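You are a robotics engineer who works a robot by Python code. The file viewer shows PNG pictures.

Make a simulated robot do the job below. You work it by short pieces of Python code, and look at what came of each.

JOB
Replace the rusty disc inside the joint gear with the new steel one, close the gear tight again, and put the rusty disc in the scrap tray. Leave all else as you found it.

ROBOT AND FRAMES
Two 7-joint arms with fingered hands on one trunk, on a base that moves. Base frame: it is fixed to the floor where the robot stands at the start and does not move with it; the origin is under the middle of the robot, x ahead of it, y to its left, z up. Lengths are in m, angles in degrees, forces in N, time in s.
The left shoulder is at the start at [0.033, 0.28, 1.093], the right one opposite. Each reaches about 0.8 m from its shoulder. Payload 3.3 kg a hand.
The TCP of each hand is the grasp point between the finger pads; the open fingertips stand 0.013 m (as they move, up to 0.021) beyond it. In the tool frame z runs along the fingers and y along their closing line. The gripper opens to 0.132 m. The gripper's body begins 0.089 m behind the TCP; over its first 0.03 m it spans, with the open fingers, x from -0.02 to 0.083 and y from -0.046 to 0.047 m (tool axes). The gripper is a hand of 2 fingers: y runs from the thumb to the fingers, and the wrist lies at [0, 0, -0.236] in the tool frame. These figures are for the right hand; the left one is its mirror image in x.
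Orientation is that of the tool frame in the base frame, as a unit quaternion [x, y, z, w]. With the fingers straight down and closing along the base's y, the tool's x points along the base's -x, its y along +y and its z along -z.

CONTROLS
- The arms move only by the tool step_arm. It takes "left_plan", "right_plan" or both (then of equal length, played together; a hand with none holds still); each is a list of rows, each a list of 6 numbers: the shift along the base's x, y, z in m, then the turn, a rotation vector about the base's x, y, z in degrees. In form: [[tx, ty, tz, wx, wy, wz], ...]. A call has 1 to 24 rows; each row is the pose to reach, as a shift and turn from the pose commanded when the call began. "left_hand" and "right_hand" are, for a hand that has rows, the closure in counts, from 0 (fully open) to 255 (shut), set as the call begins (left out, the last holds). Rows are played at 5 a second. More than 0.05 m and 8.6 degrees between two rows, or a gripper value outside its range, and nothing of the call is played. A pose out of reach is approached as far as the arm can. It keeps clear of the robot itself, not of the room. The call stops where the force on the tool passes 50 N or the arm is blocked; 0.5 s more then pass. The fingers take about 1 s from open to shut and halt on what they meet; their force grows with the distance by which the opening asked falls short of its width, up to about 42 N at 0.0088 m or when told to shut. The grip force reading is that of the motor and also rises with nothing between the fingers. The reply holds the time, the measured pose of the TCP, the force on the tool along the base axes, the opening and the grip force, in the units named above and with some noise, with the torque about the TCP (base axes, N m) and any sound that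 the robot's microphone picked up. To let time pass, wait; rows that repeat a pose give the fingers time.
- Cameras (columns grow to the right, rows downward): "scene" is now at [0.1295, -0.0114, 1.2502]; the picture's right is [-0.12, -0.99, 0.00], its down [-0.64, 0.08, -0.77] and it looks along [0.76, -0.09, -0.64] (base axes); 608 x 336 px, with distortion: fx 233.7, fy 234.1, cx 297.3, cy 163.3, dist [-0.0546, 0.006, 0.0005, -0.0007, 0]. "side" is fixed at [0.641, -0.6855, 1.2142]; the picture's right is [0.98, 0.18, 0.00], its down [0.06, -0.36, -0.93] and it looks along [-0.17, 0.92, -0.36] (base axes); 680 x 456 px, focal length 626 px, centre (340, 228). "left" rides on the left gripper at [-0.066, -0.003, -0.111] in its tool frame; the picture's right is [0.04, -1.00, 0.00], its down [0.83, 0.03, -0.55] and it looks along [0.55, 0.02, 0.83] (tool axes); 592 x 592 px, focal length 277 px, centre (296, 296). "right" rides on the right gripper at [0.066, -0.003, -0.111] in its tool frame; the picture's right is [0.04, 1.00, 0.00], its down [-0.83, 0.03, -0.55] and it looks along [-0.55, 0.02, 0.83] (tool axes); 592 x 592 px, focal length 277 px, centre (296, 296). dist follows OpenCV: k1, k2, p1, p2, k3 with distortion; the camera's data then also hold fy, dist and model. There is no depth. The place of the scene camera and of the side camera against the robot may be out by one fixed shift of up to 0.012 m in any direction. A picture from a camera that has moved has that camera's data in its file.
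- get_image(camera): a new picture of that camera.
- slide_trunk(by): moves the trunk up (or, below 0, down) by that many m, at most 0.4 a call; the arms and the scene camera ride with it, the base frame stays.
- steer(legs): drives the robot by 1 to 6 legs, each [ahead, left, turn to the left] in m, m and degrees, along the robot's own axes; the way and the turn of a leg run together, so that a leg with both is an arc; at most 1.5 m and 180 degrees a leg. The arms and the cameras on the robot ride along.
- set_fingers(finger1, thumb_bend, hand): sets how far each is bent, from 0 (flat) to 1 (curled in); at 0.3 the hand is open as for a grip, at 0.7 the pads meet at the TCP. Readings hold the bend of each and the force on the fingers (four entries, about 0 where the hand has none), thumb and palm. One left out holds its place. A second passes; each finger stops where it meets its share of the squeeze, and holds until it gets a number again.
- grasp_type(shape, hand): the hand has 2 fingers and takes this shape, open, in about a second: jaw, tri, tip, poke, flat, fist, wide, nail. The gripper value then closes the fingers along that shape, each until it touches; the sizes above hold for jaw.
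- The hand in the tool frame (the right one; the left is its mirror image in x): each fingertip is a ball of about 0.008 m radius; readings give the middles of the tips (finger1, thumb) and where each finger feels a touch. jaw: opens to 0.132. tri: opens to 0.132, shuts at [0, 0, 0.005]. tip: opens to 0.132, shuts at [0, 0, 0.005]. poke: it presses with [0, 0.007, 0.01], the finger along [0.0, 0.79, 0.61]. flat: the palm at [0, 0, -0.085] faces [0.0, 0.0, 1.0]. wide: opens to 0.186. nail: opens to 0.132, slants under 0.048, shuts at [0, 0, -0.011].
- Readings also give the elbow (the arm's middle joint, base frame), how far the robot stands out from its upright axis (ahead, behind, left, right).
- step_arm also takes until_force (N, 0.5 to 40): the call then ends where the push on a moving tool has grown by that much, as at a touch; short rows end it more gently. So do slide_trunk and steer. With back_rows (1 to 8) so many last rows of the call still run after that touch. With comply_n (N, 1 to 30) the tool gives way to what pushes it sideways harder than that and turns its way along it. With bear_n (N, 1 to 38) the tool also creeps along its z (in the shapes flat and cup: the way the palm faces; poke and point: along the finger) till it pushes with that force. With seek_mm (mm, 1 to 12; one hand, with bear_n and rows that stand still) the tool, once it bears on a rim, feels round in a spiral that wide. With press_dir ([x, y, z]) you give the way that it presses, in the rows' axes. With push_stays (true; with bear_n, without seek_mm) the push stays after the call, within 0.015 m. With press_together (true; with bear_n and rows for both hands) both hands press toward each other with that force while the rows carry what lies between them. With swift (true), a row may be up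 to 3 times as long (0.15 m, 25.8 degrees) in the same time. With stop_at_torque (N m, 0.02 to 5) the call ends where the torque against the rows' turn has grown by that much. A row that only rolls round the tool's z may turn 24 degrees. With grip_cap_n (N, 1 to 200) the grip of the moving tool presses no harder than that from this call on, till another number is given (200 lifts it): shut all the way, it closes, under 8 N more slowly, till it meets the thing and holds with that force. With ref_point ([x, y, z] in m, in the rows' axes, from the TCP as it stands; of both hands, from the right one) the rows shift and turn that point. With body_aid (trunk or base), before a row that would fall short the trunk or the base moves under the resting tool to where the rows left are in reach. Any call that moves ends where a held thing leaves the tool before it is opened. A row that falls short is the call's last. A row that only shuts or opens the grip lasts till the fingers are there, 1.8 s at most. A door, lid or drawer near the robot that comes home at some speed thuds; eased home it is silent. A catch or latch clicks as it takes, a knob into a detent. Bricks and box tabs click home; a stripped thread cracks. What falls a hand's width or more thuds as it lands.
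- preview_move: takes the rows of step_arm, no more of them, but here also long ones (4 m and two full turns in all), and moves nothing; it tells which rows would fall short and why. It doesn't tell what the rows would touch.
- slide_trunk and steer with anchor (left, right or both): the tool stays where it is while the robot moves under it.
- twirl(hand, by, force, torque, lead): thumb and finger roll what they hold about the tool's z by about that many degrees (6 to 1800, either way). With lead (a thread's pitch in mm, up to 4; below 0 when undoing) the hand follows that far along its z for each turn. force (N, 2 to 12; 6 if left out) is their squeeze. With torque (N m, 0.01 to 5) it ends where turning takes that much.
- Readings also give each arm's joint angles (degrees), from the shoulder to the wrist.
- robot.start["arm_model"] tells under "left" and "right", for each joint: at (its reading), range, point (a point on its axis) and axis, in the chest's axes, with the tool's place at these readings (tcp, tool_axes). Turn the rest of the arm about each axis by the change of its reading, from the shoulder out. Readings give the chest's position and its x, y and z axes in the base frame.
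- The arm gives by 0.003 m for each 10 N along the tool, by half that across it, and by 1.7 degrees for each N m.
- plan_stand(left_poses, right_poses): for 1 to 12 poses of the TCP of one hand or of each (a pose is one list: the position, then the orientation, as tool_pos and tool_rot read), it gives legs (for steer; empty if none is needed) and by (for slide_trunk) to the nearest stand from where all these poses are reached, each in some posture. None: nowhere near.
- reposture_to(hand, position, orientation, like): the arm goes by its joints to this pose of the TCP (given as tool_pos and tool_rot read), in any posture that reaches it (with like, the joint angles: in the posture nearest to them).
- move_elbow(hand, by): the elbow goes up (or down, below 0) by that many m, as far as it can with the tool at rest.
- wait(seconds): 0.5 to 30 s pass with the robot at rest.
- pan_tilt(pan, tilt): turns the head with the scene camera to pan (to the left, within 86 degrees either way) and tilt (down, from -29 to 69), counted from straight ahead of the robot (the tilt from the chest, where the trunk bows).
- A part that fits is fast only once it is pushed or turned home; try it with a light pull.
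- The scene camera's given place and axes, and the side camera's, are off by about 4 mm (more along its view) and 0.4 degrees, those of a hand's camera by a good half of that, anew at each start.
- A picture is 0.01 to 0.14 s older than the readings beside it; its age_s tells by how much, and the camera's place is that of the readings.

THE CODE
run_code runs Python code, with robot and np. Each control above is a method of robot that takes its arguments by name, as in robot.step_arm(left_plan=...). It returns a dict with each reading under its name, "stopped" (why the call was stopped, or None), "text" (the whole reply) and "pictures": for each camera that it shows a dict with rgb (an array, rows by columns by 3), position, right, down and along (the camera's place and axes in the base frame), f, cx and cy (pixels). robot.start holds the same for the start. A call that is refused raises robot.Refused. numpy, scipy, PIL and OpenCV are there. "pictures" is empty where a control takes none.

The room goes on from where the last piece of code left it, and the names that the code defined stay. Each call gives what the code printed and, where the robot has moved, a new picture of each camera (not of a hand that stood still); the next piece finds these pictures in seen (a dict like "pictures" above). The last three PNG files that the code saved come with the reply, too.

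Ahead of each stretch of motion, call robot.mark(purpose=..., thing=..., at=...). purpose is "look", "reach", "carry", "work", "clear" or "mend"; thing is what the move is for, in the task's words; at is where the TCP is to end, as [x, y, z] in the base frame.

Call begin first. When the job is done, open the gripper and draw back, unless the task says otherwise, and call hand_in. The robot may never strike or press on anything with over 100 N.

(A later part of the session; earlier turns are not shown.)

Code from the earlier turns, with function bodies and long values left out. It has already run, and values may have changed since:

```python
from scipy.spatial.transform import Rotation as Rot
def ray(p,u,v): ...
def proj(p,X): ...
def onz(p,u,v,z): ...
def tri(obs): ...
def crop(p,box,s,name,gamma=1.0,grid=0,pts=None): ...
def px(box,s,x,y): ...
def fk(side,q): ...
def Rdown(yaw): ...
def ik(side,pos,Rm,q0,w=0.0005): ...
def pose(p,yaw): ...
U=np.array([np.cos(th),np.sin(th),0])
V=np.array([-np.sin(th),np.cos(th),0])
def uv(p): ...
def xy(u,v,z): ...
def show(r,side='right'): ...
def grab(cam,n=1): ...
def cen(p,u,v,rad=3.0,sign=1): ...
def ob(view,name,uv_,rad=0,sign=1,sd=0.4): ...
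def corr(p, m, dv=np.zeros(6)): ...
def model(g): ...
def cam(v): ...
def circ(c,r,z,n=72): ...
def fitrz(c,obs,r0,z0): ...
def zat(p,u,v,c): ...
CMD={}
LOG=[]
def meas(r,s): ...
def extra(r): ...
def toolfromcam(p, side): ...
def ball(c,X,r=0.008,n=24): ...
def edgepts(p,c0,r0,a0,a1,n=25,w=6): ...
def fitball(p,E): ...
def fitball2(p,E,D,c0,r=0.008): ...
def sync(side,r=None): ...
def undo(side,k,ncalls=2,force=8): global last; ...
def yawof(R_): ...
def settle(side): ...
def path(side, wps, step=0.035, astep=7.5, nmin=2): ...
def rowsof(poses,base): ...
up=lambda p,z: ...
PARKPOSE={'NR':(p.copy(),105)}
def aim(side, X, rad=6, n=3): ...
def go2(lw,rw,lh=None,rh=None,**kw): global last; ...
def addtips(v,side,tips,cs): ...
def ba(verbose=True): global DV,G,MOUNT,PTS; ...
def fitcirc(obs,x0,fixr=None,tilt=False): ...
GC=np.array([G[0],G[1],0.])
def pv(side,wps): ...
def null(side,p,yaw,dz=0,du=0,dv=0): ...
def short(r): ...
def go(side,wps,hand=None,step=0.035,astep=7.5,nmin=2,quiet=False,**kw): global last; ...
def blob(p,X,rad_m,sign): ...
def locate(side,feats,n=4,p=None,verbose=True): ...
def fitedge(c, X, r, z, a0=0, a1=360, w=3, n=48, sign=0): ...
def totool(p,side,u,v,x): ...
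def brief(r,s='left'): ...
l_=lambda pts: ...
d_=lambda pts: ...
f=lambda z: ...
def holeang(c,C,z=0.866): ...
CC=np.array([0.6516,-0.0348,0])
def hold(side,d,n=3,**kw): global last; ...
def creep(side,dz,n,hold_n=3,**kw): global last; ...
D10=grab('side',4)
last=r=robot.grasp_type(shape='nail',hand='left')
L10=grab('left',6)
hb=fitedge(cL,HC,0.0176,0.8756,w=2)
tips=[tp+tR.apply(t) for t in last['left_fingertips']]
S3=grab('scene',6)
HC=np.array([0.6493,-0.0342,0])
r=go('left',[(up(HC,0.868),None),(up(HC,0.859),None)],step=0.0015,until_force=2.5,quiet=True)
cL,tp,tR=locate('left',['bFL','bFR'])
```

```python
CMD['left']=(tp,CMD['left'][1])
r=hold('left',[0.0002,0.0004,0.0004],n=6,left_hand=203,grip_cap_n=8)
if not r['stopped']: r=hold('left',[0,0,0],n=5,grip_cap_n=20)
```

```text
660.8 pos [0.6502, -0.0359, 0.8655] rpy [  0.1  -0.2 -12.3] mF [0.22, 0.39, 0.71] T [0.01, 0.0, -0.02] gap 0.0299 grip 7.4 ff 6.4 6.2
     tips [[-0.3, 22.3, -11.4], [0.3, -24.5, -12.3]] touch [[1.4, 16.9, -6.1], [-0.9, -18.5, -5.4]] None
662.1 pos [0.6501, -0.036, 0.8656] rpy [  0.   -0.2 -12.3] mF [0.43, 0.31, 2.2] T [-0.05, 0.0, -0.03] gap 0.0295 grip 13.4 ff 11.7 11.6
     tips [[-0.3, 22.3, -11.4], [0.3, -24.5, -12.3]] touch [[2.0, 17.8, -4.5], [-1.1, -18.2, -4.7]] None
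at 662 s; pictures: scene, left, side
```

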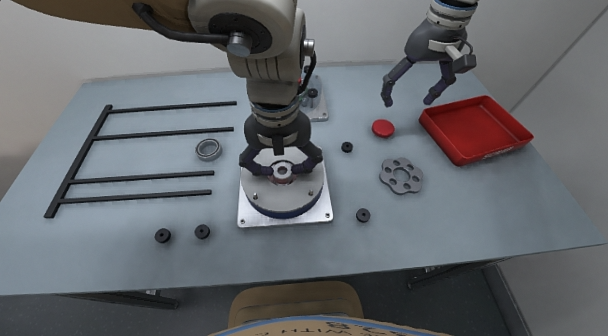

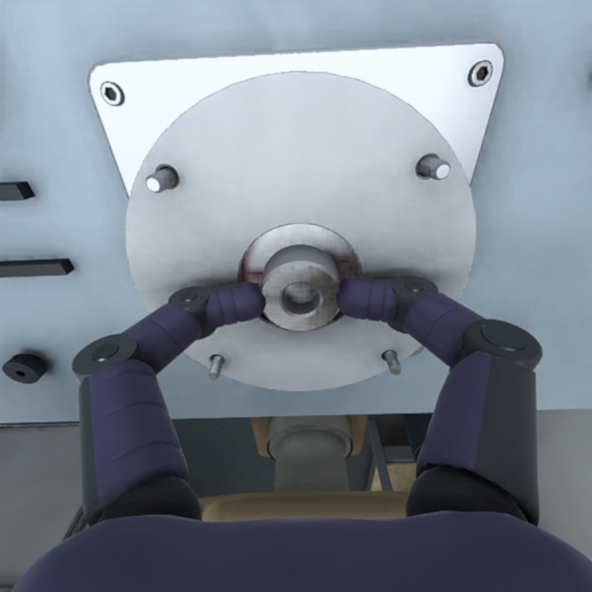

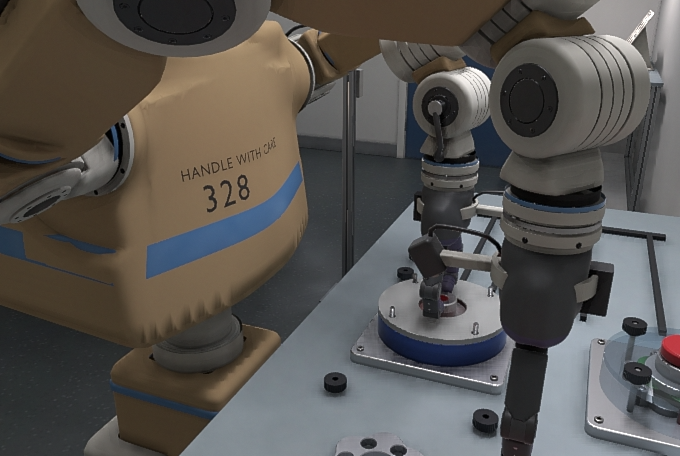

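```python
r=hold('left',[0,0,0],n=3,left_hand=211,grip_cap_n=27)
if not r['stopped'] and r['left_finger_gap']>0.027:
    robot.mark(purpose='carry',thing='hub with the cover on its flange',at=list(map(float,xy(0.74,0.42,0.846))))
    r=creep('left',0.006,6,hold_n=4)
cL,tp,tR=locate('left',['bFL','bFR'])
D10=grab('side',4); crop(D10,(370,255,520,375),6,'a.png',0.8,10)
```

```text
662.9 pos [0.6501, -0.0362, 0.8659] rpy [  0.   -0.2 -12.3] mF [0.39, -0.43, 2.94] T [-0.06, 0.0, -0.04] gap 0.0283 grip 27.1 ff 23.0 23.3
     tips [[0.4, 23.1, -10.4], [0.1, -22.7, -10.9]] touch [[1.2, 18.4, -3.8], [-1.3, -17.1, -4.1]] None
665.1 pos [0.6484, -0.0348, 0.8715] mF [0.8, 0.39, 1.37] T [-0.04, 0.02, -0.01] gap 0.0206 grip 0.0 ff 2.3 3.6
     tips [[0.0, 17.3, -12.1], [-0.6, -17.8, -12.9]] touch [[0.2, 16.9, -4.4], [0.8, -13.5, -4.6]] stopped in row 9 (left hand): the held thing left the tool; the commanded pose is now the measured one
loc dv [-1.  -0.2 -1.2 -0.1  0.1  0.2] res [ 0.2  0.1 -0.1 -0.1] tool [ 0.6488 -0.0346  0.8712]
at 665 s; pictures: scene, left, side, a.png
```

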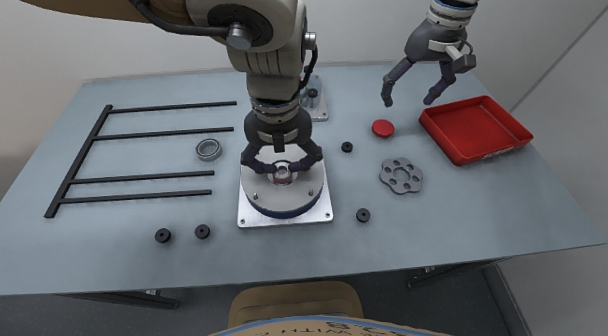

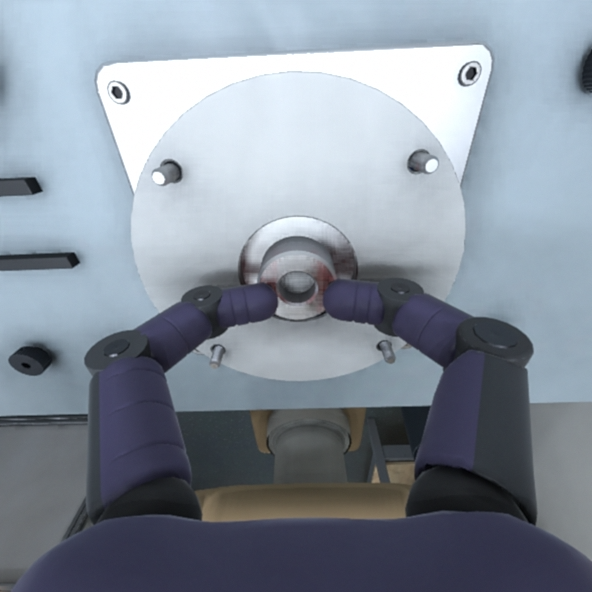

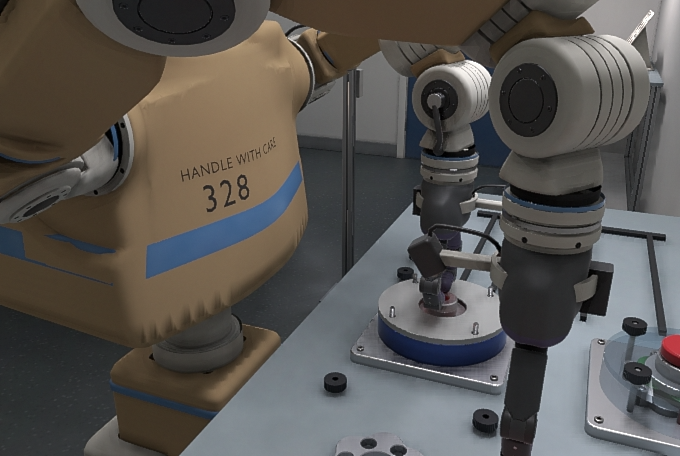

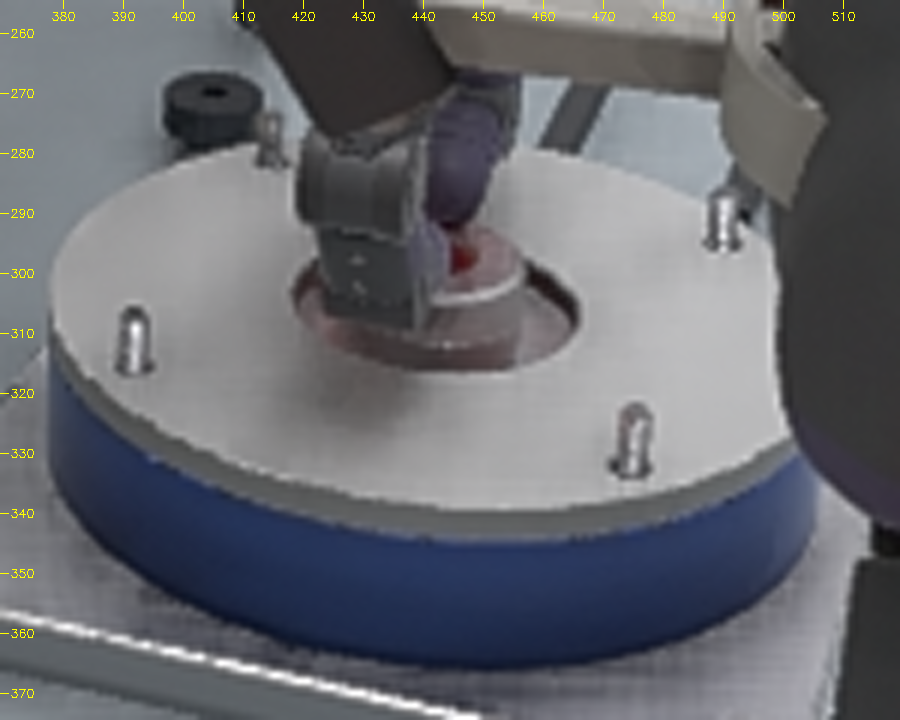

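```python
cS0=cam('S0'); cR0=cam('R0'); L0=robot.start['pictures']['left']
print('left front foot',uv(onz(cS0,178,300,0.0)),uv(onz(corr(L0,MOUNT['left']),168,35,0.0)), 'right front foot',uv(onz(cS0,405,322,0.0)))
print('tri foot',tri([(cS0,178,300),(cR0,462,218)]))
cl=corr(L0,MOUNT['left'])
for z in (0.1,0.2,0.3):
    print(z,'base corners R cam',onz(cR0,270,50,z),onz(cR0,285,88,z),onz(cR0,450,85,z),onz(cR0,467,45,z),'L cam',onz(cl,274,215,z),onz(cl,431,205,z),onz(cl,350,178,z))
print('tri base',tri([(cR0,283,86),(cl,424,190)]),tri([(cR0,452,84),(cl,281,197)]))
print(last['stands out'],last['robot x, y, heading'],uv(np.r_[last['robot x, y, heading'][:2],0]))
def Rt(yaw,tilt):  # tool turned about the table's u axis
    return Rot.from_rotvec(U*np.radians(tilt))*Rdown(yaw)
print('left z axis',Rt(77.8,-10).apply([0,0,1])@V,'right',Rt(77.8,10).apply([0,0,1])@V)
CP=np.array(last['chest position']);CA=np.array(last['chest axes']).T
for nm,c,dv in [('gear',(0.644,0.104,0.868),0),('gear up',(0.644,0.104,0.91),0),('rails',(0.74,0.40,0.835),0.25),('rails',(0.74,0.40,0.835),0.28)]:
    for side,sg in (('left',1),('right',-1)):
        p=xy(c[0],c[1]+sg*0.066,c[2]); pc=CA.T@(p-CP-dv*V)
        q,e=ik(side,pc,CA.T@Rt(77.8,-10*sg).as_matrix(),np.array(last[side+'_joint angles'])+np.array([0,0,0,0,0,0,90*sg]))
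        print(nm,dv,side,np.round(q),round(e,3))
```

```text
left front foot [0.5078 0.6522 0.    ] [0.5112 0.6489 0.    ] right front foot [ 0.5107 -0.4564  0.    ]
tri foot (array([ 0.6406,  0.5332, -0.0041]), [0.0039, 0.0039])
0.1 base corners R cam [ 0.1606 -0.2535  0.1   ] [ 0.2448 -0.2095  0.1   ] [0.2171 0.2836 0.1   ] [0.1267 0.3001 0.1   ] L cam [0.1385 0.2559 0.1   ] [ 0.1513 -0.2912  0.1   ] [ 0.2507 -0.0048  0.1   ]
0.2 base corners R cam [ 0.1741 -0.2464  0.2   ] [ 0.2502 -0.2066  0.2   ] [0.2252 0.239  0.2   ] [0.1435 0.2538 0.2   ] L cam [0.1695 0.2463 0.2   ] [ 0.181  -0.2447  0.2   ] [0.2702 0.0123 0.2   ]
0.3 base corners R cam [ 0.1876 -0.2392  0.3   ] [ 0.2556 -0.2037  0.3   ] [0.2333 0.1944 0.3   ] [0.1603 0.2076 0.3   ] L cam [0.2005 0.2367 0.3   ] [ 0.2107 -0.1981  0.3   ] [0.2897 0.0295 0.3   ]
tri base (array([ 0.2398, -0.2078,  0.2208]), [0.0083, 0.0083]) (array([0.2316, 0.2188, 0.2495]), [0.005, 0.005])
[0.512, 0.29, 0.34, 0.434] [0.3118, 0.0373, -12.2] [0.2967 0.1029 0.    ]
left z axis -0.17364817766693033 right 0.17364817766693033
gear 0 left [ 123.   12. -109.  110.  -58.   22.   11.] 0.0
gear 0 right [ 123.   11. -109.  109.  -58.   22.   11.] 0.0
gear up 0 left [ 130.   13. -107.  108.  -59.   29.   11.] 0.0
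gear up 0 right [ 130.   12. -107.  108.  -59.   29.   11.] 0.0
rails 0.25 left [ 116.   13. -116.   86.  -60.   26.  -14.] 0.0
rails 0.25 right [ 114.   -5. -115.   71.  -60.   30.   -9.] 0.0
rails 0.28 left [ 115.    8. -115.   82.  -60.   26.  -12.] 0.0
rails 0.28 right [ 115.    1. -115.   76.  -60.   28.  -10.] 0.0
at 665 s; pictures: none, as the robot has not moved
```

```python
def go2(lw,rw,lh=None,rh=None,step=0.035,astep=7.5,nmin=2,quiet=False,tail=0,**kw):
    global last
    pl=path('left',lw,step,astep);pr=path('right',rw,step,astep); n=max(len(pl),len(pr),nmin)
    pl=path('left',lw,step,astep,nmin=n);pr=path('right',rw,step,astep,nmin=n)
    pl+= [pl[-1]]*tail; pr+=[pr[-1]]*tail; n+=tail
    nch=int(np.ceil(n/24)); k=int(np.ceil(n/nch))
    for i in range(0,n,k):
        a=dict(left_plan=rowsof(pl[i:i+k],CMD['left']),right_plan=rowsof(pr[i:i+k],CMD['right']))
        if i==0 and lh is not None: a['left_hand']=int(lh)
        if i==0 and rh is not None: a['right_hand']=int(rh)
        last=robot.step_arm(**a,**kw); LOG.append(last)
        if last['stopped'] or short(last):
            for s_ in ('left','right'): CMD[s_]=meas(last,s_)
            print('STOP',last['stopped'],extra(last))
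            break
        CMD['left']=pl[i:i+k][-1];CMD['right']=pr[i:i+k][-1]
    if not quiet: both()
    if short(last): raise RuntimeError('short')
    return last
def both(r=None):
    r=r or last
    for s in ('left','right'):
        p,R_=meas(r,s); F=np.array(r.get(s+'_mean force') or r[s+'_wrist_force'])
        tch=[None if t is None else np.round(uv(p+R_.apply(t))*1000,1).tolist() for t in r.get(s+'_touch',[])]
        print(r['t'],s,'uv',uv(p),'Fuv',np.round(uv(F),1),'T',r[s+'_torque'],'gap',r[s+'_finger_gap'],'ff',r[s+'_finger forces'][0],r[s+'_finger forces'][4],'touch',tch,r['stopped'])
SG={'left':1,'right':-1}
RT={s:Rt(77.8,-10*SG[s]) for s in SG}
def rim(side,C,y0,z):   # TCP for the fingertips' midpoint y0 from the centre C, at height z
    return up(C,z)+SG[side]*y0*V-RT[side].apply([0,0,0.005])
CMD['left']=(tp,CMD['left'][1]); CMD['right']=meas(last,'right'); sync('right')
CC=np.array([0.6516,-0.0346,0])
robot.mark(purpose='mend',thing='cover: take between both hands',at=list(map(float,rim('left',CC,0.066,0.8622))))
r=go('left',[(up(tp,0.895),None,0.01)],quiet=True)
last=robot.grasp_type(shape='tip',hand='left')
r=go2([(rim('left',CC,0.05,0.92),Rt(33,-5)),(rim('left',CC,0.079,0.90),RT['left']),(rim('left',CC,0.079,0.885),RT['left'],0.01)],
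      [(rim('right',CC,0.14,0.93),Rt(33,5)),(rim('right',CC,0.079,0.90),RT['right']),(rim('right',CC,0.079,0.885),RT['right'],0.01)],lh=131,rh=131,grip_cap_n=30)
```

```text
671.5 left uv [0.645  0.1848 0.8888] Fuv [0.6 0.  0.5] T [0.04, 0.0, 0.02] gap 0.0638 ff 0.1 0.1 touch [] None
671.5 right uv [0.6426 0.0256 0.89  ] Fuv [ 1.1 -0.1  0. ] T [0.02, -0.03, 0.02] gap 0.0645 ff 0.0 0.1 touch [] None
at 672 s; pictures: scene, right, left, side
```

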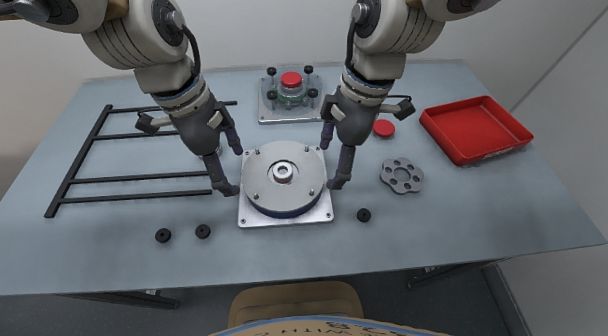

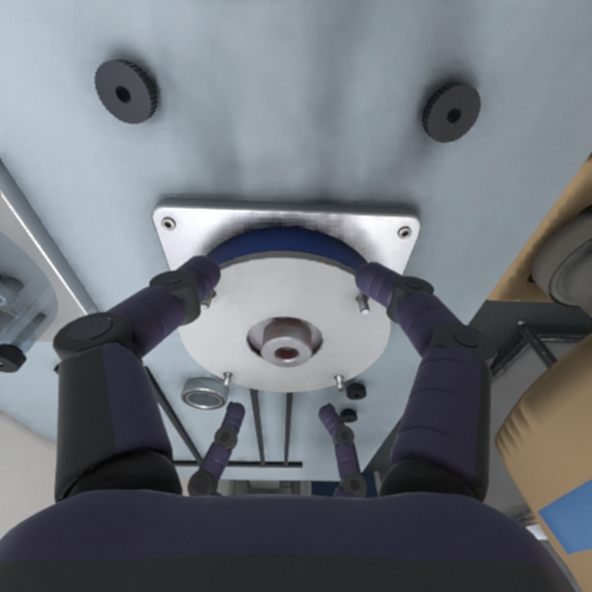

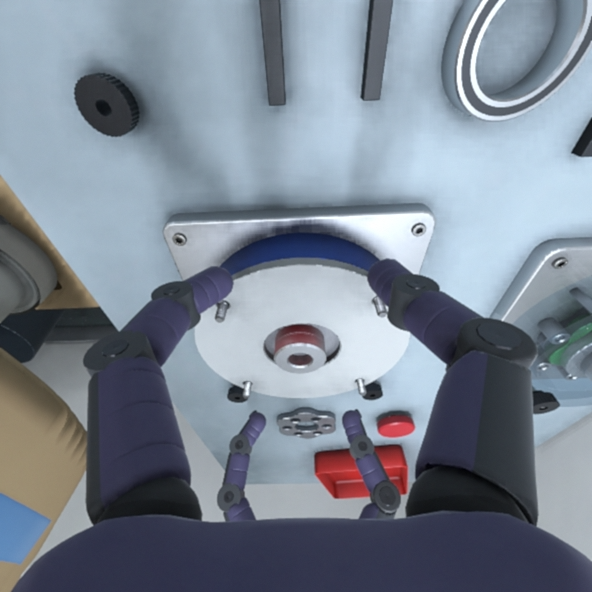

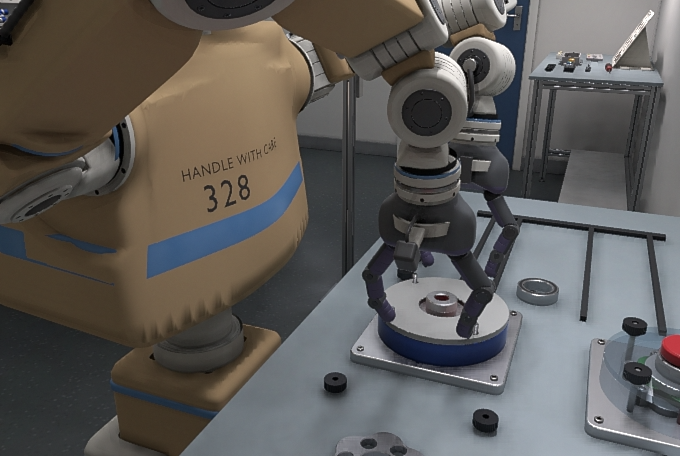

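```python
def reg(side,feats,**k):
    c,tp,tR=locate(side,feats,**k); CMD[side]=(tp,tR); return c
cL=reg('left',['bFL','bNL']); cR=reg('right',['bFR','bNR'])
for s_ in SG: print(s_,np.degrees((CMD[s_][1]*RT[s_].inv()).as_rotvec()),np.degrees((meas(last,s_)[1]*RT[s_].inv()).as_rotvec()))
for s_ in SG: CMD[s_]=(CMD[s_][0],meas(last,s_)[1])
def pair(C,y0,z,step=0.008,**kw):
    return go2([(rim('left',C,y0,z),RT['left'])],[(rim('right',C,y0,z),RT['right'])],step=step,**kw)
r=pair(CC,0.077,0.8622,quiet=True)
cL=reg('left',['bFL','bNL']); cR=reg('right',['bFR','bNR'])
for s_ in SG: CMD[s_]=(CMD[s_][0],RT[s_])
r=pair(CC,0.069,0.8622,step=0.002,tail=3)
```

```text
loc dv [ 0.2  0.7 -1.6  0.2  0.   0.2] res [-0.2 -0.4  0.2  0.1] tool [0.6692 0.0434 0.8884]
loc dv [ 1.4 -0.3  0.3  0.  -0.2 -0.1] res [-0.2  0.   0.1  0.1] tool [ 0.6335 -0.1111  0.8895]
left [ 0.2531  0.0729 -0.4378] [ 0.1378  0.1131 -0.1155]
right [-0.1407 -0.051   0.1012] [-0.0318  0.119  -0.0936]
loc dv [-0.5  0.8 -0.4  0.1 -0.  -0.2] res [-0.1  0.1  0.  -0.2] tool [0.6682 0.0407 0.8672]
loc dv [-0.3  0.7 -1.  -0.1  0.1  0.1] res [ 0.3 -0.  -0.2 -0.1] tool [ 0.6357 -0.1112  0.8665]
675.2 left uv [0.6449 0.175  0.8671] Fuv [-0.2  1.5  0.1] T [0.0, 0.06, 0.01] gap 0.0648 ff 0.6 0.8 touch [[607.7, 169.4, 861.1], [682.6, 169.0, 863.3]] None
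675.2 right uv [0.6453 0.0344 0.8674] Fuv [-0.1 -1.4  0.2] T [-0.02, -0.04, 0.01] gap 0.0648 ff 0.8 0.6 touch [[606.3, 39.9, 862.2], [682.7, 40.8, 863.3]] None
at 675 s; pictures: scene, right, left, side
```

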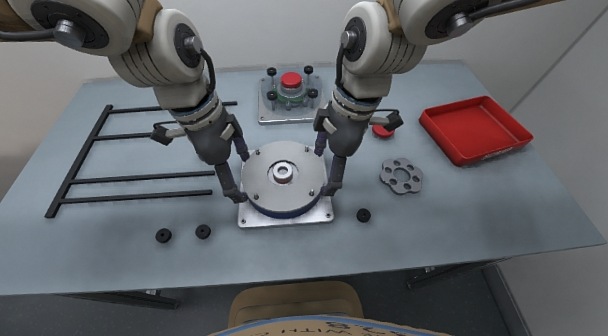

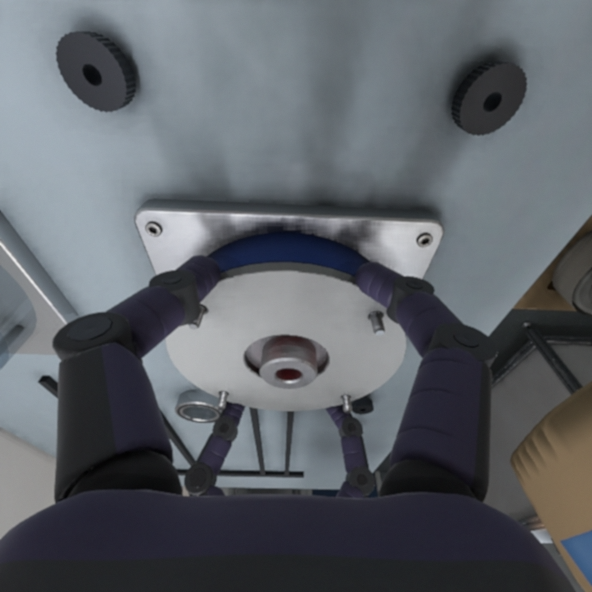

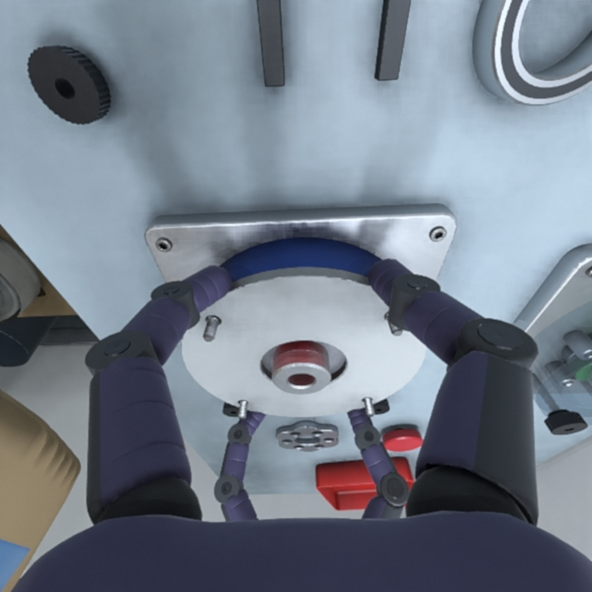

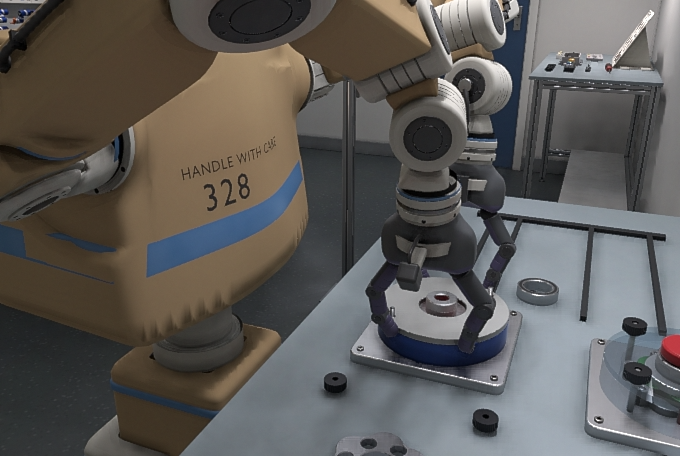

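```python
for y0 in (0.067,0.065):
    r=pair(CC,y0,0.8622,step=0.002,tail=4)
    if r['stopped'] or abs(uv(np.array(r['left_mean force']))[1])>10: break
```

```text
677.2 left uv [0.6441 0.1755 0.8679] Fuv [0.3 3.4 1.9] T [0.77, -0.52, 0.15] gap 0.0644 ff 0.0 0.0 touch [] None
677.2 right uv [0.6456 0.0356 0.8693] Fuv [-0.3 -3.8  1.3] T [-1.05, 0.14, 0.88] gap 0.0652 ff 0.1 0.1 touch [] None
679.2 left uv [0.644  0.1758 0.8687] Fuv [-0.4 14.1  3.8] T [0.21, -0.03, -0.19] gap 0.0567 ff 9.4 4.3 touch [[606.7, 169.4, 855.1], [682.3, 169.2, 858.6]] None
679.2 right uv [0.6459 0.035  0.8691] Fuv [ -1.2 -12.1   5.9] T [-0.07, 0.19, 0.35] gap 0.0619 ff 9.4 1.0 touch [[604.3, 42.4, 856.2], [682.5, 39.8, 864.8]] None
at 679 s; pictures: scene, right, left, side
```

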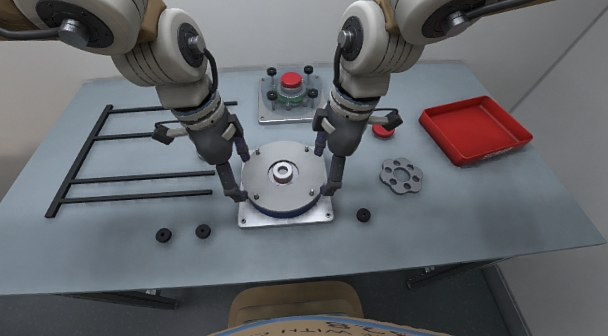

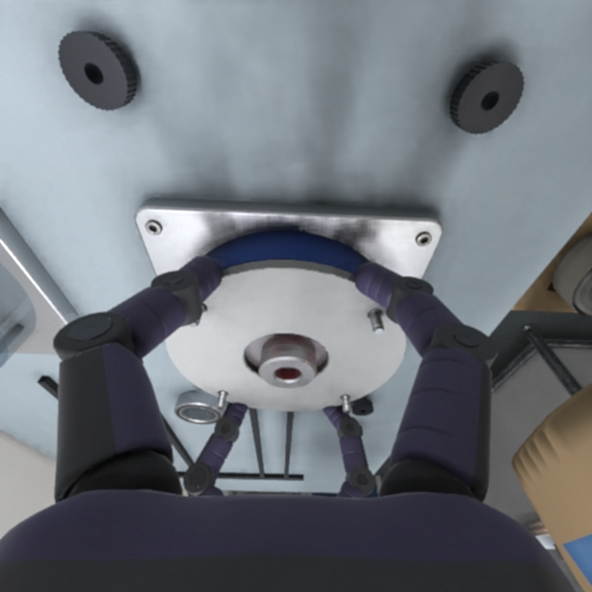

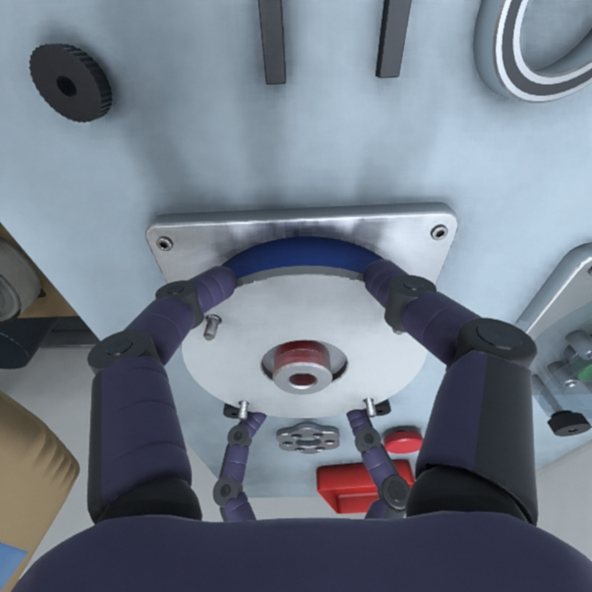

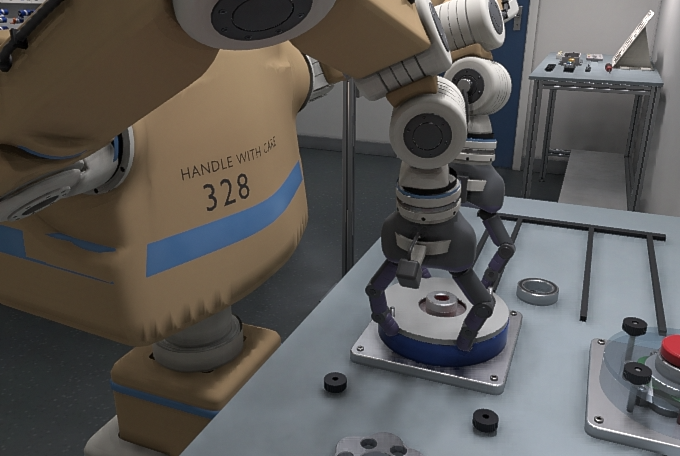

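```python
r=pair(CC,0.074,0.8622,step=0.005,lh=0,rh=0,nmin=3,quiet=True)
RT={s:Rt(77.8,-15*SG[s]) for s in SG}
pl=rowsof(path('left',[(rim('left',CC,0.041,0.8622),RT['left'])],0.008),CMD['left']); pr=rowsof(path('right',[(rim('right',CC,0.041,0.8622),RT['right'])],0.008),CMD['right'])
t=robot.preview_move(left_plan=pl,right_plan=pr)['text']; print(t)
if 'every row' in t:
    r=pair(CC,0.043,0.8622,step=0.008)
    cL=reg('left',['bFL','bNL']); cR=reg('right',['bFR','bNR'])
```

```text
every row is in reach
left fingertips at the last pose, as now bent (base frame): [[0.589, 0.021, 0.862], [0.733, -0.01, 0.863]]
right fingertips at the last pose, as now bent (base frame): [[0.571, -0.059, 0.862], [0.716, -0.091, 0.863]]
681.9 left uv [0.644  0.1486 0.867 ] Fuv [ 1.   0.7 -1.1] T [-0.01, -0.01, -0.03] gap 0.13 ff 0.1 0.0 touch [] None
681.9 right uv [0.6461 0.0611 0.8674] Fuv [ 0.4 -0.1  0.8] T [0.0, 0.01, -0.01] gap 0.1319 ff 0.0 0.0 touch [] None
loc dv [ 0.9  0.9 -1.   0.2 -0.1  0.2] res [-0.1 -0.2  0.1 -0. ] tool [0.66   0.0087 0.867 ]
loc dv [-0.3  1.4 -0.5  0.   0.   0.1] res [ 0.2  0.  -0.1 -0.1] tool [ 0.6424 -0.0777  0.8677]
at 682 s; pictures: scene, right, left, side
```

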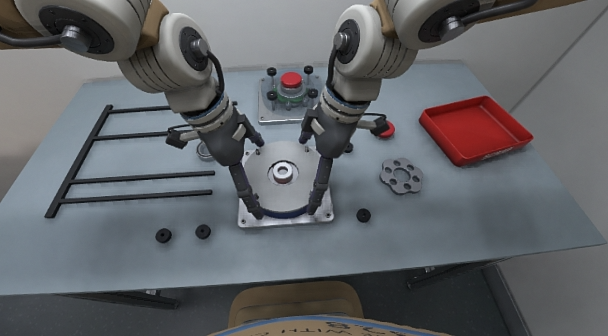

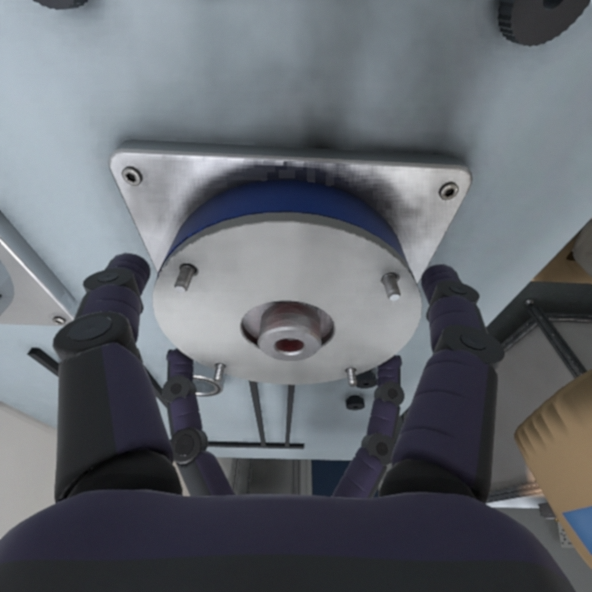

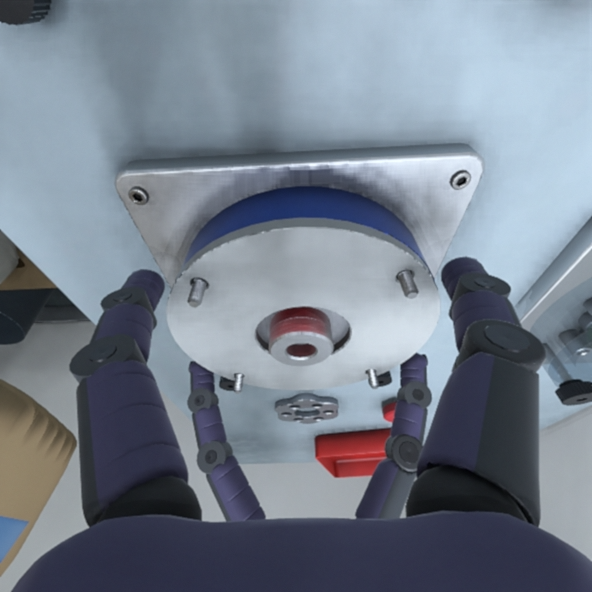

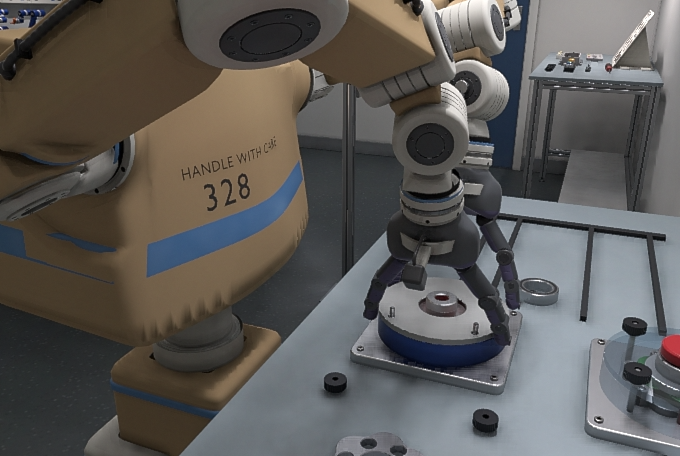

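```python
for s_ in SG: CMD[s_]=(CMD[s_][0],RT[s_])
r=pair(CC,0.040,0.8618,step=0.002,lh=42,rh=42,grip_cap_n=7,tail=9)
```

```text
STOP stopped in row 3 (right hand): the force on the tool passed its limit at 62 N (the readings are from after the stop); the commanded pose is now the measured one ["left joints allow a turn about the tool's z of: [190.0, -160.0]", "right joints allow a turn about the tool's z of: [160.0, -200.0]", 'stops so far: 4, the hardest at 68 N', 'stopped in row 3 (right hand): the force on the tool passed its limit at 62 N (the readings are from after the stop); the commanded pose is now the measured one']
683.2 left uv [0.6438 0.1538 0.868 ] Fuv [-0.1  5.6  0. ] T [0.01, 0.0, -0.01] gap 0.11 ff 3.9 3.4 touch [[586.7, 151.2, 861.1], [703.9, 151.1, 863.2]] stopped in row 3 (right hand): the force on the tool passed its limit at 62 N (the readings are from after the stop); the commanded pose is now the measured one
683.2 right uv [0.6439 0.0584 0.8696] Fuv [-0.1 -5.  -0.2] T [-0.03, 0.06, 0.0] gap 0.1159 ff 3.6 2.8 touch [[584.1, 62.8, 862.8], [705.0, 61.8, 864.7]] stopped in row 3 (right hand): the force on the tool passed its limit at 62 N (the readings are from after the stop); the commanded pose is now the measured one
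at 683 s; hardest force stop 62 N; pictures: scene, right, left, side
```

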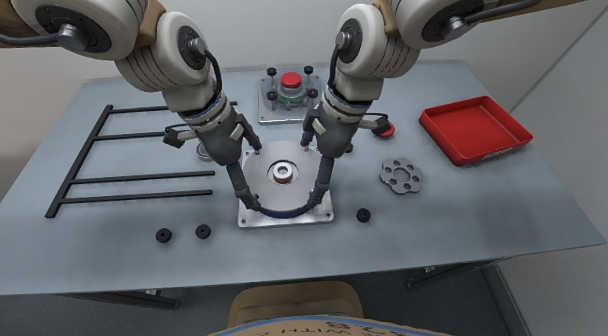

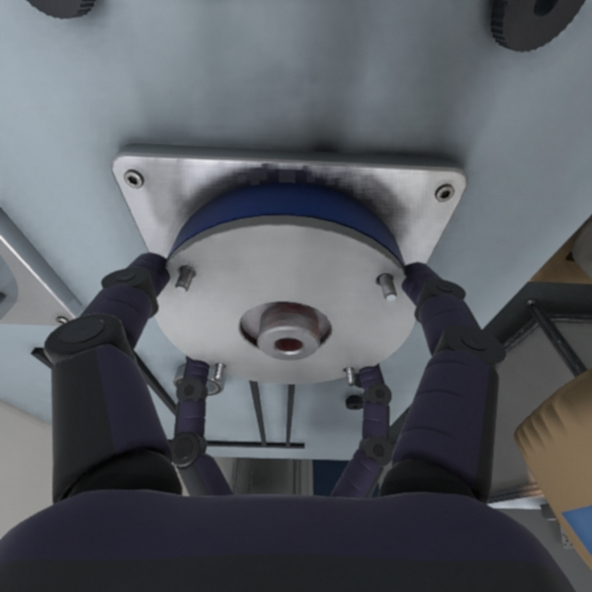

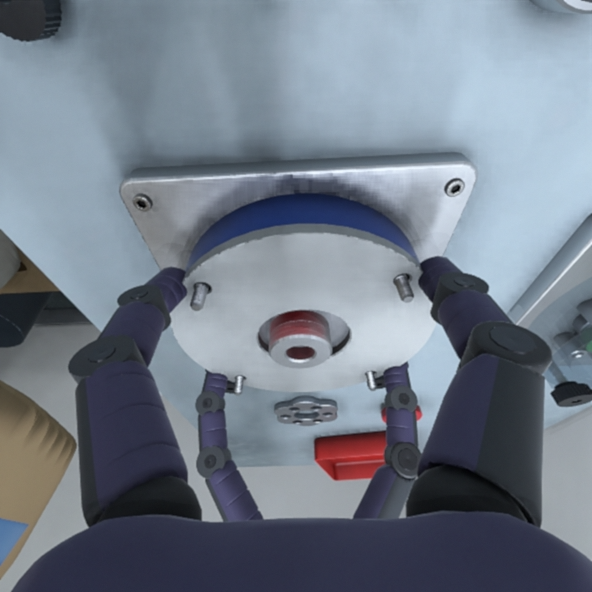

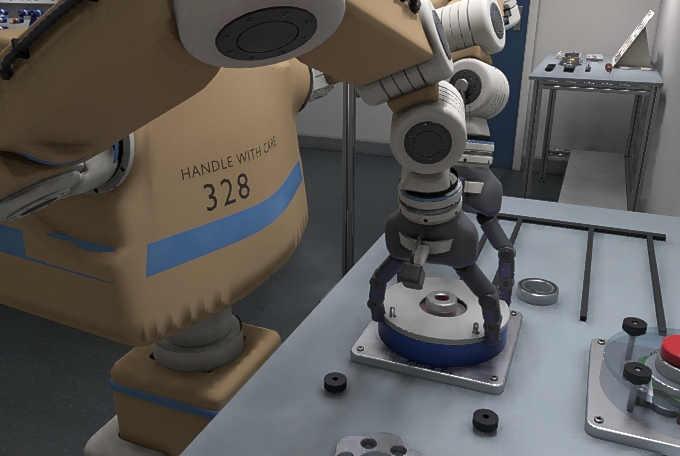

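```python
cL=reg('left',['bFL','bNL']); cR=reg('right',['bFR','bNR'])
for s_ in SG: print(s_,uv(CMD[s_][0]),np.degrees((meas(last,s_)[1]*RT[s_].inv()).as_rotvec()),last[s_+'_fingertips'],last[s_+'_finger_force'])
def nudge(dl,dr,n=2,tail=4,**kw):
    global last
    dl=np.array(dl,float);dr=np.array(dr,float)
    f=lambda d:[list(map(float,d*(i+1)/n))+[0,0,0] for i in range(n)]+[list(map(float,d))+[0,0,0]]*tail
    last=robot.step_arm(left_plan=f(dl),right_plan=f(dr),**kw); LOG.append(last)
    for s_,d in (('left',dl),('right',dr)):
        CMD[s_]=(CMD[s_][0]+d,CMD[s_][1]) if not (last['stopped'] or short(last)) else meas(last,s_)
    both(); print('   grip',last['left_finger_force'],last['right_finger_force']); return last
Z=np.array([0,0,1.])
r=nudge(-0.002*V-0.001*Z,0.0015*V-0.002*Z,n=3)
```

```text
loc dv [-0.2 -0.3 -1.2  0.1  0.   0.1] res [-0.2 -0.1  0.2  0. ] tool [0.6612 0.0125 0.8681]
loc dv [ 0.9  0.7  0.   0.1 -0.2  0.1] res [-0.   0.2 -0.1 -0.1] tool [ 0.6415 -0.0793  0.869 ]
left [0.6434 0.153  0.8681] [ 0.5558 -0.5603 -0.0993] [[-0.0001, 0.0603, 0.0059], [0.0003, -0.0629, 0.0054]] 7.1
right [0.6437 0.0592 0.869 ] [-0.0121 -0.4993  0.0147] [[-0.0006, 0.0618, 0.0072], [-0.0002, -0.0644, 0.0059]] 6.4
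684.0 left uv [0.646  0.1527 0.8683] Fuv [-3.9 14.8 24.8] T [0.93, -0.54, -0.18] gap 0.1042 ff 1.9 1.4 touch [[588.7, 149.5, 862.8], [704.4, 149.3, 863.6]] stopped in row 2 (right hand): the force on the tool passed its limit at 63 N (the readings are from after the stop); the commanded pose is now the measured one
684.0 right uv [0.6439 0.054  0.869 ] Fuv [ -5.8 -29.4  58.1] T [-0.94, -0.35, -0.24] gap 0.1077 ff 3.5 3.1 touch [[586.6, 56.7, 862.0], [700.7, 57.8, 864.1]] stopped in row 2 (right hand): the force on the tool passed its limit at 63 N (the readings are from after the stop); the commanded pose is now the measured one
   grip 2.4 6.6
at 684 s; hardest force stop 63 N; pictures: scene, right, left, side
```

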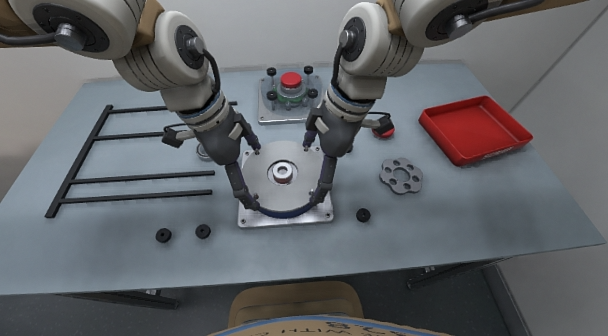

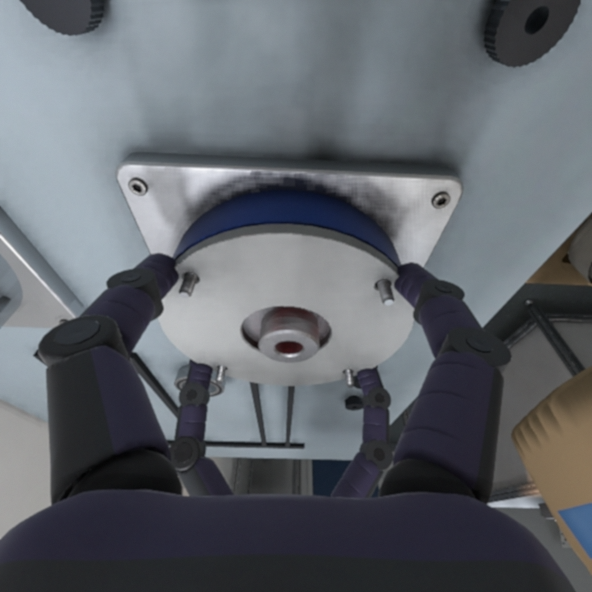

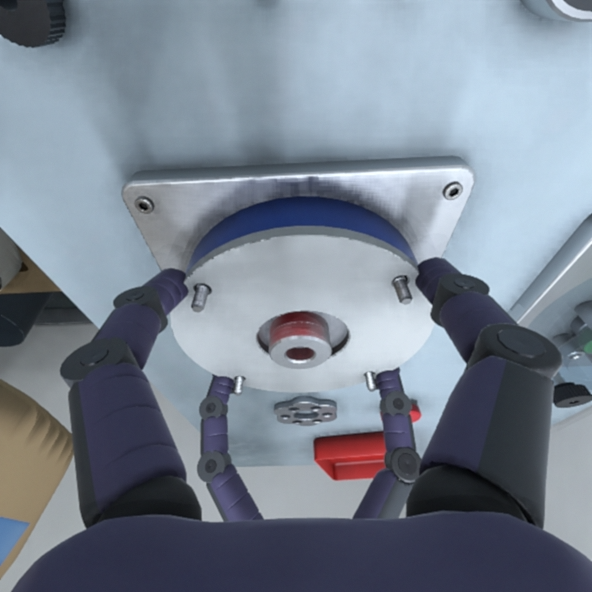

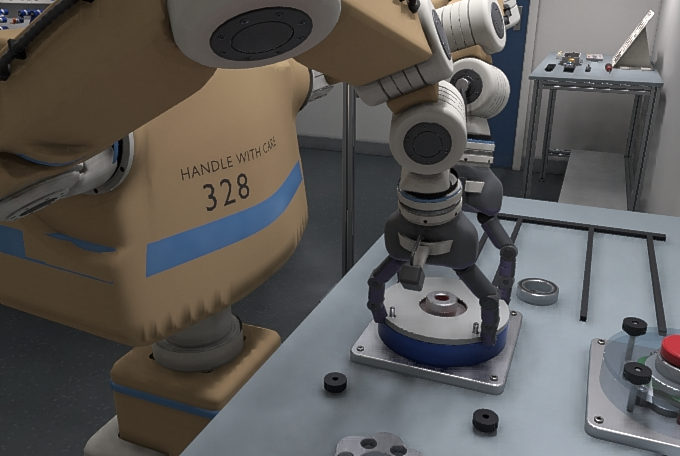

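```python
robot.mark(purpose='clear',thing='cover',at=list(map(float,xy(0.66,0.30,0.95))))
for s_ in SG: CMD[s_]=meas(last,s_)
r=nudge(0.008*V,-0.008*V,n=2,tail=0,left_hand=0,right_hand=0)
pc,_=PARKPOSE['cap']
LSTAND=xy(0.64,0.30,0.95)
robot.mark(purpose='reach',thing='red cap',at=list(map(float,up(pc,0.838))))
r=go2([(CMD['left'][0]+0.02*V+0.035*Z,None,0.02),(LSTAND,40),(LSTAND,20)],
      [(CMD['right'][0]-0.02*V+0.035*Z,None,0.02),(up(pc,0.91)+0.03*V,20),(up(pc,0.865),-12.2,0.02)],quiet=True)
r=hold('right',[0,0,0],n=1,right_hand=128,grip_cap_n=15)
R11=grab('right',6); c=corr(R11,MOUNT['right']); tp,tR=toolfromcam(R11,'right')
cp=fitedge(c,pc,0.0243,0.8385,w=3); print(cp,tp)
crop(R11,(215,185,375,320),6,'a.png',0.9,10,pts=proj(c,circ(cp[0],cp[0][2],0.8385,24)))
```

```text
684.6 left uv [0.6463 0.1523 0.8684] Fuv [-0.1  0.4  0.4] T [-0.01, 0.02, -0.02] gap 0.1261 ff 0.0 0.1 touch [] stopped in row 1 (right hand): the force on the tool passed its limit at 70 N (the readings are from after the stop); the commanded pose is now the measured one
684.6 right uv [0.6429 0.0544 0.8701] Fuv [-0.3 -1.5  0.1] T [-0.03, 0.0, 0.01] gap 0.1042 ff 0.7 0.6 touch [[586.1, 57.9, 864.5], [701.1, 58.4, 865.4]] stopped in row 1 (right hand): the force on the tool passed its limit at 70 N (the readings are from after the stop); the commanded pose is now the measured one
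   grip 0.0 0.0
689.9 pos [0.7211, -0.2861, 0.8635] rpy [ -0.    0.5 -12.2] mF [-0.21, 0.37, 0.08] T [-0.01, 0.02, 0.04] gap 0.0656 grip 0.0 ff 0.1 0.1
     tips [[-0.4, 39.5, 4.5], [0.0, -42.0, 5.1]] touch [] None
(array([ 0.7214, -0.2853,  0.023 ]), np.float64(0.17339707730032114)) [ 0.7214 -0.2863  0.8632]
at 690 s; hardest force stop 70 N; pictures: scene, right, left, side, a.png
```

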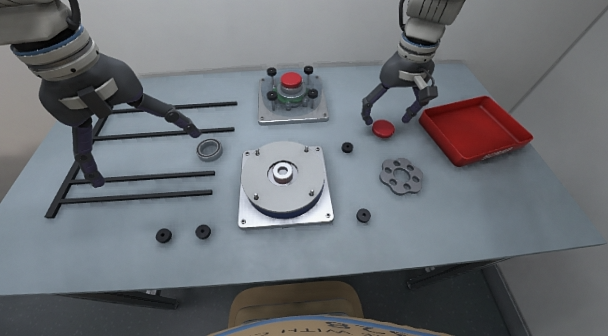

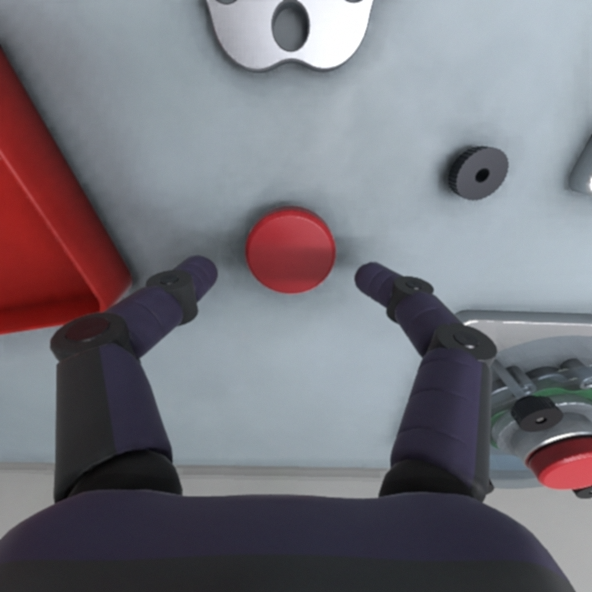

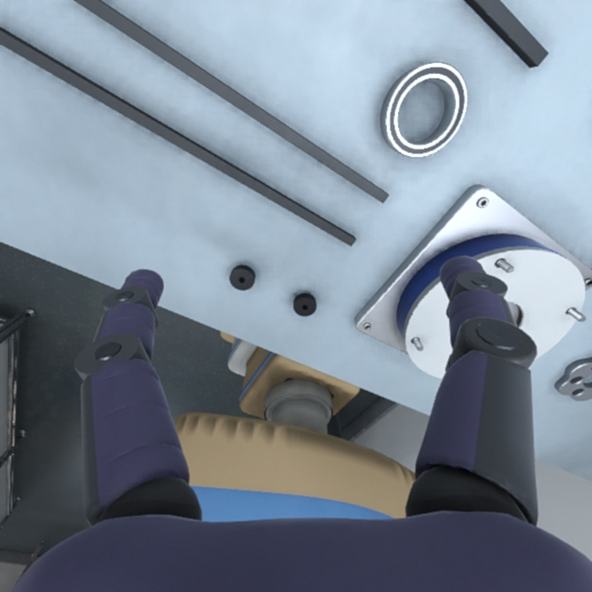

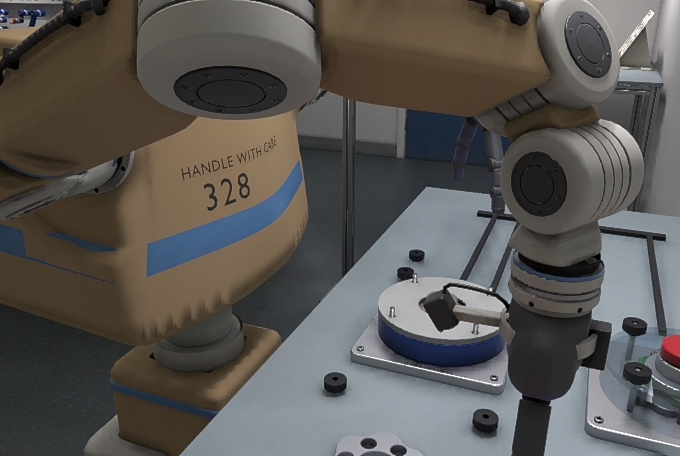

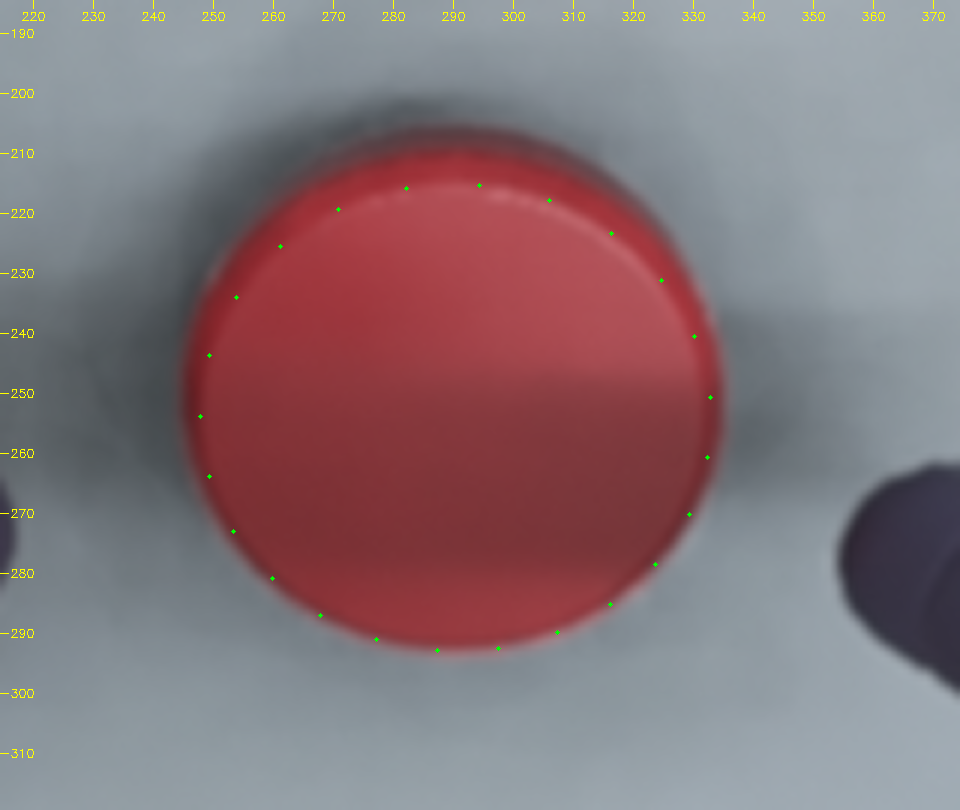

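```python
import inspect
print(CMD)
from PIL import Image
for c in ('scene','side','right'):
    p=robot.get_image(camera=c)
    q=p['pictures'][c] if 'pictures' in p else p
    Image.fromarray(q['rgb']).resize((q['rgb'].shape[1]*2,q['rgb'].shape[0]*2),Image.LANCZOS).save(f'{c}.png')
```

```text
{'left': (array([0.6892, 0.1568, 0.95  ]), Rotation.from_matrix(array([[-0.9397, -0.342 ,  0.    ],
                            [-0.342 ,  0.9397,  0.    ],
                            [-0.    ,  0.    , -1.    ]]))), 'right': (array([ 0.7208, -0.2862,  0.865 ]), Rotation.from_matrix(array([[-0.9774,  0.2113,  0.    ],
                            [ 0.2113,  0.9774,  0.    ],
                            [ 0.    ,  0.    , -1.    ]])))}
at 690 s; pictures: scene.png, side.png, right.png
```

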